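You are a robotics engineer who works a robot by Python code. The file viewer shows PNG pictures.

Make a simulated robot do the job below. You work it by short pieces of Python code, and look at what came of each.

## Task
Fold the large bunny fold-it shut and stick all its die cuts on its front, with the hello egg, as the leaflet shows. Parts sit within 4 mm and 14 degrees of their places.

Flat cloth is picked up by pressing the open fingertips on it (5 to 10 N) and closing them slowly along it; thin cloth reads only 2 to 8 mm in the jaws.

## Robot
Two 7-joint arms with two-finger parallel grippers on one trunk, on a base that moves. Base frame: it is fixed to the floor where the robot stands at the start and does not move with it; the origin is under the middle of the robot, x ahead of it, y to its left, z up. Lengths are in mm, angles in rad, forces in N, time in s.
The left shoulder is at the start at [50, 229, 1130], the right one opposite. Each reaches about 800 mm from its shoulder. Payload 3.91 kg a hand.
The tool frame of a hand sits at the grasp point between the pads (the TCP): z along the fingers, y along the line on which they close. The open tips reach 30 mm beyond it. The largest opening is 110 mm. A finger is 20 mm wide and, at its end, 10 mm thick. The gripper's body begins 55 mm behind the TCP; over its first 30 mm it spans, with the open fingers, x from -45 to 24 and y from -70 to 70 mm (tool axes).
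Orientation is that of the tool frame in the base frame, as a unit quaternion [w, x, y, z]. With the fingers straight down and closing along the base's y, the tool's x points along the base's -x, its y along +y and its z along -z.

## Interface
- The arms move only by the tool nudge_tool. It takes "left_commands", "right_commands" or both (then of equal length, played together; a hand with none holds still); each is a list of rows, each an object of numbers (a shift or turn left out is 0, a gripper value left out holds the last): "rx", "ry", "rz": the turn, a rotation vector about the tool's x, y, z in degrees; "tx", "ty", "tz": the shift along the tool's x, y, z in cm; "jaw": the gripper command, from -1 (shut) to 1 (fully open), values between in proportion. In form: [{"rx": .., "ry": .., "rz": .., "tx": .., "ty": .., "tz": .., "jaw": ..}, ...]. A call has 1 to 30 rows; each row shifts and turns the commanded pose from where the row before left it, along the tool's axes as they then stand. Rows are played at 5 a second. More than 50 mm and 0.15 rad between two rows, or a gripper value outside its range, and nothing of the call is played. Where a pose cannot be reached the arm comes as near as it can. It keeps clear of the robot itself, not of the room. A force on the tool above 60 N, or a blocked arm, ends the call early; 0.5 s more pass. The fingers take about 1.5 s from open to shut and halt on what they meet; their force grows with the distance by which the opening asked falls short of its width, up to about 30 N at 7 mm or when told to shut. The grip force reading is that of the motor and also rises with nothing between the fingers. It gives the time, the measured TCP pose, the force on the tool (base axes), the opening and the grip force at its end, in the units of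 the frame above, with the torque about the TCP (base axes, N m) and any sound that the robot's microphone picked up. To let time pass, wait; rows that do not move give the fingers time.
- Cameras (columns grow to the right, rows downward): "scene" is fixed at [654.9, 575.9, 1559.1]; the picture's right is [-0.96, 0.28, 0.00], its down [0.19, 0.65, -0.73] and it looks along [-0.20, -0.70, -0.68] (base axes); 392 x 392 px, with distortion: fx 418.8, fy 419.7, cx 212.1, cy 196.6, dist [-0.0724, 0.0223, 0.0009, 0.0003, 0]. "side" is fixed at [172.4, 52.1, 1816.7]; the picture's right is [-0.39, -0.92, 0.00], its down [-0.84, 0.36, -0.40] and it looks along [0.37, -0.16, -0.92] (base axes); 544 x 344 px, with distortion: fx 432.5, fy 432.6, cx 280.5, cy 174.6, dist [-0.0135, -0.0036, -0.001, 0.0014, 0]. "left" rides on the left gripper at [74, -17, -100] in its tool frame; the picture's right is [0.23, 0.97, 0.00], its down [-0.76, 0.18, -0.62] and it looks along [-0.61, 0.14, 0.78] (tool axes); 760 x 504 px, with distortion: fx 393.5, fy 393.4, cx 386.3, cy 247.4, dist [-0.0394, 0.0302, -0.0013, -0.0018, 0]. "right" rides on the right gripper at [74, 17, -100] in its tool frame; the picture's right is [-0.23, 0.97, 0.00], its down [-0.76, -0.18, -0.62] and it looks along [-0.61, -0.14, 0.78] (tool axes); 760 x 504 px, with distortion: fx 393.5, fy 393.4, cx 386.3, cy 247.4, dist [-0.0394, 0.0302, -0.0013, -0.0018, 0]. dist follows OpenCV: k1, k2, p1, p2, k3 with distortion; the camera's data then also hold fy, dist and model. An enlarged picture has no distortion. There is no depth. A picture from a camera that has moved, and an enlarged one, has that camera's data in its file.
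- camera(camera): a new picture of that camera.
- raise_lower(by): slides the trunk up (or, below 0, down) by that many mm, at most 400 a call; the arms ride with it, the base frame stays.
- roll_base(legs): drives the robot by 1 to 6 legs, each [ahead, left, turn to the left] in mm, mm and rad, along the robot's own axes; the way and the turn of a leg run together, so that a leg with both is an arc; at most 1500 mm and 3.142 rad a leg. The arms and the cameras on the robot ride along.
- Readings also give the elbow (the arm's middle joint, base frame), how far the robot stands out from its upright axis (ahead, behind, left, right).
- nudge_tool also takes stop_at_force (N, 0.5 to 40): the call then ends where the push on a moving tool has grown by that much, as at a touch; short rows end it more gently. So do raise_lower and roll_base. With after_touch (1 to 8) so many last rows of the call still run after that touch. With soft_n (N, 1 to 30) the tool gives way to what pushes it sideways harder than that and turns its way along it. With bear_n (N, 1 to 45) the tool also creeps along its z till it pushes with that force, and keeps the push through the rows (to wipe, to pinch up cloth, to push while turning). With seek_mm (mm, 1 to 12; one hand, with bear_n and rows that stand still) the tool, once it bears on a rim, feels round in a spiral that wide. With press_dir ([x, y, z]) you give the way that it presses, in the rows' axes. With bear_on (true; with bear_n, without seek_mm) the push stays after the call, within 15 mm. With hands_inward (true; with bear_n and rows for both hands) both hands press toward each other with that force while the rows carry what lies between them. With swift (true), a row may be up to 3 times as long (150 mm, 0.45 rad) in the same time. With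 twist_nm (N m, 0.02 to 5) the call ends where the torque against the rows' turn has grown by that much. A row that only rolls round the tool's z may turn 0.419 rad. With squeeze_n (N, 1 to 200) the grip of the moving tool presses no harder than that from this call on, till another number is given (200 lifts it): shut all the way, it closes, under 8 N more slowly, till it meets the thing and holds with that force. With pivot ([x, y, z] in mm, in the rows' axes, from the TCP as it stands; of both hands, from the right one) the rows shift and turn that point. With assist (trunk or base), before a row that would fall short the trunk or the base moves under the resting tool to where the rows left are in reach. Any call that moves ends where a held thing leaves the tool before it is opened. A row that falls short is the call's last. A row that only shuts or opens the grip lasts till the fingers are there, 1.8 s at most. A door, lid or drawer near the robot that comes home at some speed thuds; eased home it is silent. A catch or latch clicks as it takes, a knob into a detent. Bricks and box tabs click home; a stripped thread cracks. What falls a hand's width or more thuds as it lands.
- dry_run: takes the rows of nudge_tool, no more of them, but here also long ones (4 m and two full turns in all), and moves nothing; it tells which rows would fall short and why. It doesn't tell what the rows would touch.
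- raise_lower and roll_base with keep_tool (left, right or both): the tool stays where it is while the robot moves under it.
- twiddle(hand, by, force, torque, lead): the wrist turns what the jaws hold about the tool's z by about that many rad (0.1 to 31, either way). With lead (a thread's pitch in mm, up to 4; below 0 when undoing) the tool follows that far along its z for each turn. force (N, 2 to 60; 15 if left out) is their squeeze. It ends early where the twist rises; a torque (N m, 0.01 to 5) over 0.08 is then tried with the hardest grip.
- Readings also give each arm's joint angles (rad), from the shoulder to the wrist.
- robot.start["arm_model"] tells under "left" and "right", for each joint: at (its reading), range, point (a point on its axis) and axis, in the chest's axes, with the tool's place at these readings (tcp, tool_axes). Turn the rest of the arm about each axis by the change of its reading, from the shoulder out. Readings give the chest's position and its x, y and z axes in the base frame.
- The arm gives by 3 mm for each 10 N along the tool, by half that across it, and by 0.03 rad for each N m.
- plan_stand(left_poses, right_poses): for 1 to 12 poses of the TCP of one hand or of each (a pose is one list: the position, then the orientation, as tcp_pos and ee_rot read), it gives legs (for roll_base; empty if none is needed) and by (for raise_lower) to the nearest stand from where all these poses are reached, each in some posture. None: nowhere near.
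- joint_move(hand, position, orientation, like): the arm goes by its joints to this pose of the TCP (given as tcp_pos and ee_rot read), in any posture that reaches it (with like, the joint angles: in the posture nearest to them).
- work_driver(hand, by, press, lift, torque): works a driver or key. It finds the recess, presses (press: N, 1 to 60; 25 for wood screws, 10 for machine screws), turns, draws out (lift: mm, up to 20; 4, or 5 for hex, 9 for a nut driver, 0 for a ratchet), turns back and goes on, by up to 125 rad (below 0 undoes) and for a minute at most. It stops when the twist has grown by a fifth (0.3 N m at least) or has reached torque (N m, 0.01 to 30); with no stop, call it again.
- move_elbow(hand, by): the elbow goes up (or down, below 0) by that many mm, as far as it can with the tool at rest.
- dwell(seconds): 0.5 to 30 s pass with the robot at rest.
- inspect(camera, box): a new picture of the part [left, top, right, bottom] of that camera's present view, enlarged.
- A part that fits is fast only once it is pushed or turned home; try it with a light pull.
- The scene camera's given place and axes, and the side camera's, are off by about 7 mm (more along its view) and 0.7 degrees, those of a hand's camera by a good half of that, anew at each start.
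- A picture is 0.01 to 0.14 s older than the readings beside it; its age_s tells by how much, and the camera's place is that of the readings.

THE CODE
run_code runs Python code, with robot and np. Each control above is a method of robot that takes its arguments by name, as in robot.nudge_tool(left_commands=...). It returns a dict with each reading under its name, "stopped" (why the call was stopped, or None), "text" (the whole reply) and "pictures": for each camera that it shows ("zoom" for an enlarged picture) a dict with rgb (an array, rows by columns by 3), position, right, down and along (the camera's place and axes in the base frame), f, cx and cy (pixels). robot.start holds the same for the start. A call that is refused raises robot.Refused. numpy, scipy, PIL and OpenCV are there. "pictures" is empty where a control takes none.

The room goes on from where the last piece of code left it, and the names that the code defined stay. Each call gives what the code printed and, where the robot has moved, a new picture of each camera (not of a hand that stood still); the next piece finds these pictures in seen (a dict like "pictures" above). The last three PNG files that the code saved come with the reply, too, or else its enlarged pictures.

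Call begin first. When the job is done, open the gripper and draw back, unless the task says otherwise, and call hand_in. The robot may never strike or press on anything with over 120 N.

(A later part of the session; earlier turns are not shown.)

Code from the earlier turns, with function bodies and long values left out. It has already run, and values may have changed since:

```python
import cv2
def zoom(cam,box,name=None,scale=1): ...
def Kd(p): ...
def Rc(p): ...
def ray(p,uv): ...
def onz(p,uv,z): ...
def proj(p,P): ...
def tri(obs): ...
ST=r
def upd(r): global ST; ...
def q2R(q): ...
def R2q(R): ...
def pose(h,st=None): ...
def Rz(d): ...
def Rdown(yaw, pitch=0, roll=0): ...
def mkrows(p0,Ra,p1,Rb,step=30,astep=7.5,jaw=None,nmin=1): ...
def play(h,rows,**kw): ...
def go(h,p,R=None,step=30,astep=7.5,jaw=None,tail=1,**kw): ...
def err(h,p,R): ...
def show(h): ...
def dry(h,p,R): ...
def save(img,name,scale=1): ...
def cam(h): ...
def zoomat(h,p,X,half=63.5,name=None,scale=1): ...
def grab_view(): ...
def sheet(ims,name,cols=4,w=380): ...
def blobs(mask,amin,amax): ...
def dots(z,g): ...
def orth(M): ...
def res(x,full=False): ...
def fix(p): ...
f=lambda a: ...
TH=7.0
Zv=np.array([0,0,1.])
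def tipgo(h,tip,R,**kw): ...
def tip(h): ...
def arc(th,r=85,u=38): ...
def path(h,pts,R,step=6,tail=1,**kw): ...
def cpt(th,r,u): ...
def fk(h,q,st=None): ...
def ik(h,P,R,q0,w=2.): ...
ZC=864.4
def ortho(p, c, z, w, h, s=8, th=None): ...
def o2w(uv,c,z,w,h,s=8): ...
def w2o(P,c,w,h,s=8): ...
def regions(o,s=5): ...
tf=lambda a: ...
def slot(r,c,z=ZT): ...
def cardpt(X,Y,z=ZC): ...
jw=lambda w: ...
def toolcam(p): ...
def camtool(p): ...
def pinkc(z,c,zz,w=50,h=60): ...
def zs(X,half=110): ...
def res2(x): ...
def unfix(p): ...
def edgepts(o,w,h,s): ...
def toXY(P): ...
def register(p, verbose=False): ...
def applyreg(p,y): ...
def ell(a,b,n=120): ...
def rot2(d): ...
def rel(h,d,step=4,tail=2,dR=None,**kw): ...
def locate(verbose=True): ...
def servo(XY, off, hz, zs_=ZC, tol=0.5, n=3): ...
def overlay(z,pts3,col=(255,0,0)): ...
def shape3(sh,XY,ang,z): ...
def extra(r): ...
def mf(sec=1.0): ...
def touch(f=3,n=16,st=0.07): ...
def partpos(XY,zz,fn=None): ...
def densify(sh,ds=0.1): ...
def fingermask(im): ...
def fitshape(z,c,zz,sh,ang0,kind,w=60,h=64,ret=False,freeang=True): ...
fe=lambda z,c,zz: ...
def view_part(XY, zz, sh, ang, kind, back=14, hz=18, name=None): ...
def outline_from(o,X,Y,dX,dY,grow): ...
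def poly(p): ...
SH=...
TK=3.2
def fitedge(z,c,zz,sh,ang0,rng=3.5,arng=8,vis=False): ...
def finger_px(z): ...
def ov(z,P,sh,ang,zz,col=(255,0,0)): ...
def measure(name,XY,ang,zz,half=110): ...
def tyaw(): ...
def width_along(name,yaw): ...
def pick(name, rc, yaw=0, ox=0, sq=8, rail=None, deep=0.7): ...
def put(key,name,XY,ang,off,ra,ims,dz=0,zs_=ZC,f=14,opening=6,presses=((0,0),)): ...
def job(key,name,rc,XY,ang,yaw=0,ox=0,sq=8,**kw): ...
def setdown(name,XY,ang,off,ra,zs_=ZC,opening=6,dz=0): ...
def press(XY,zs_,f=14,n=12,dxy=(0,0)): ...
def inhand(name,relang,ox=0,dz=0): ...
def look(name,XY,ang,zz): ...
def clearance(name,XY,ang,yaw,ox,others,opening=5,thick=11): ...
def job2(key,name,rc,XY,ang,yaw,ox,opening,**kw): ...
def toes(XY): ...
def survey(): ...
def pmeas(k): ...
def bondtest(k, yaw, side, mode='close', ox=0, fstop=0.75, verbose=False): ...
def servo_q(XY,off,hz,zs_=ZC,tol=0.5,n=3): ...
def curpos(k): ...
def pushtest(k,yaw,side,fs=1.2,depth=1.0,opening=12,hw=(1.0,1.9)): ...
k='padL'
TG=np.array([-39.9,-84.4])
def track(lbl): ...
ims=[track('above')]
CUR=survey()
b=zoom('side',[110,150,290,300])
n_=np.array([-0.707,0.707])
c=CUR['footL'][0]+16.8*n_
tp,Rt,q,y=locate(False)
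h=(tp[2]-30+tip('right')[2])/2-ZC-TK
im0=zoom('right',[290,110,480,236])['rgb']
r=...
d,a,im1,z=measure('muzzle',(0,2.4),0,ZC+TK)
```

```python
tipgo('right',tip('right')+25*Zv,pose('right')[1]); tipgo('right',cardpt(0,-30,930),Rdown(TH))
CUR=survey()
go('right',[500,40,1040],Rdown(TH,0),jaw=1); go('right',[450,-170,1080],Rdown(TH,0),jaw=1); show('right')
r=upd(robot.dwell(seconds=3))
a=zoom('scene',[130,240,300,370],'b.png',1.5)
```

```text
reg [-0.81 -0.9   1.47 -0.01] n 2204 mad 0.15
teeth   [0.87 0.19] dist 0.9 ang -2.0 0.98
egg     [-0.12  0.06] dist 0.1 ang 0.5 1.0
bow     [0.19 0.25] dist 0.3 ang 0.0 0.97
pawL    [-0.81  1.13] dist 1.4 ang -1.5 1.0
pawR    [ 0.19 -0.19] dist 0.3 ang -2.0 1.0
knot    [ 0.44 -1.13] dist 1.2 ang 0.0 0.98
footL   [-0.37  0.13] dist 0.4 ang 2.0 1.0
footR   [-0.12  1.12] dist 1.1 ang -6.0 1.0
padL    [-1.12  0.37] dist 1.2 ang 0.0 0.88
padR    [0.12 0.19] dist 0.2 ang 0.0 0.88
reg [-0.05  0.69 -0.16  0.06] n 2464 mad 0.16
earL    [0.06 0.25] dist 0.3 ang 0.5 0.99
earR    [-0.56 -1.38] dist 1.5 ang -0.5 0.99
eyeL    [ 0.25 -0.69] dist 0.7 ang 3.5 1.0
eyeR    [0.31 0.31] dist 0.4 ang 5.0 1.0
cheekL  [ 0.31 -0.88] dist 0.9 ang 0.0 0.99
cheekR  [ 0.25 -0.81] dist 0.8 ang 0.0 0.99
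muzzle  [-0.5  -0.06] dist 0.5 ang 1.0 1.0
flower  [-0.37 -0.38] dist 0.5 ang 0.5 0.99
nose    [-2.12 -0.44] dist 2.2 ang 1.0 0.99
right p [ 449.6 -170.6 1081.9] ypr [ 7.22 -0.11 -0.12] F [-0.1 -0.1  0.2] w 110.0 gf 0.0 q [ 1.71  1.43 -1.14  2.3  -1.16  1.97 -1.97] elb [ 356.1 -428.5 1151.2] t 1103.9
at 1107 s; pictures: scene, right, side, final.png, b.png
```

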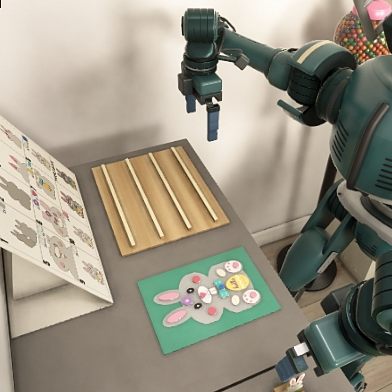

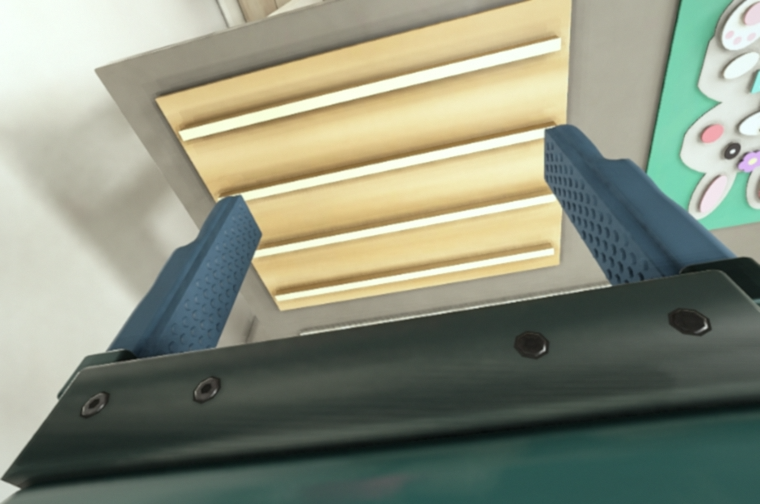

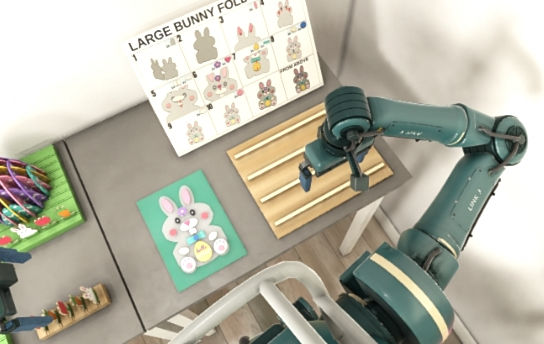

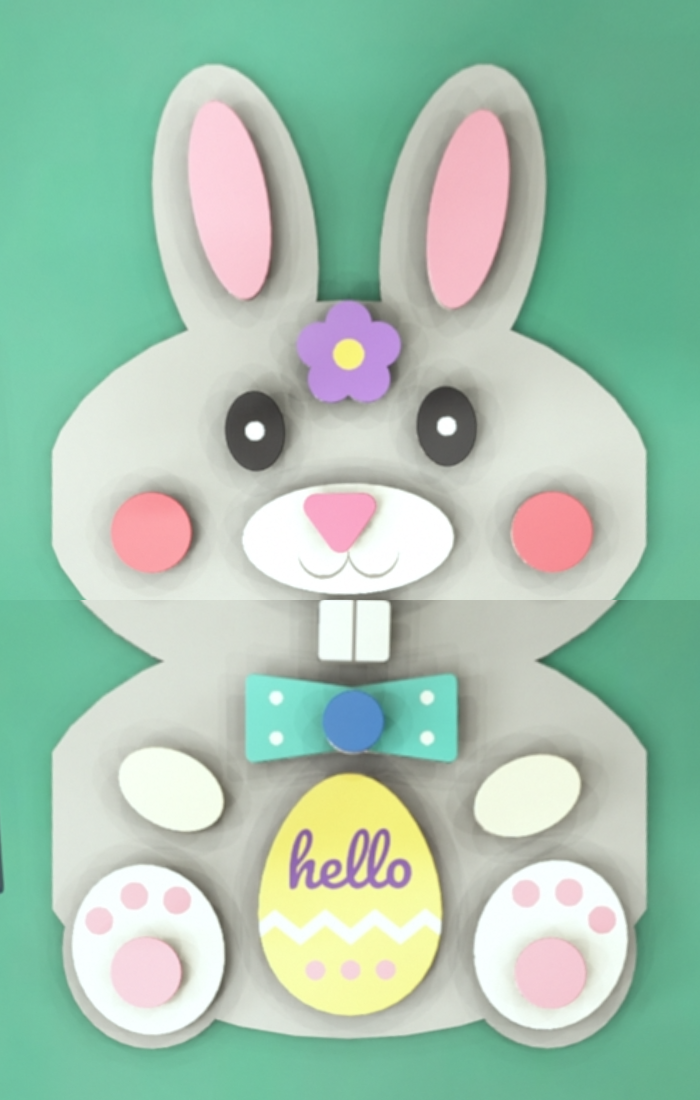

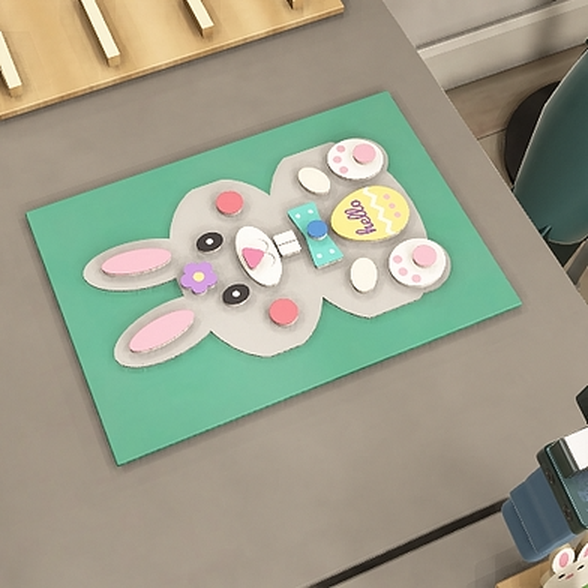

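Request:
hand_in()

```text
Handed in.
```

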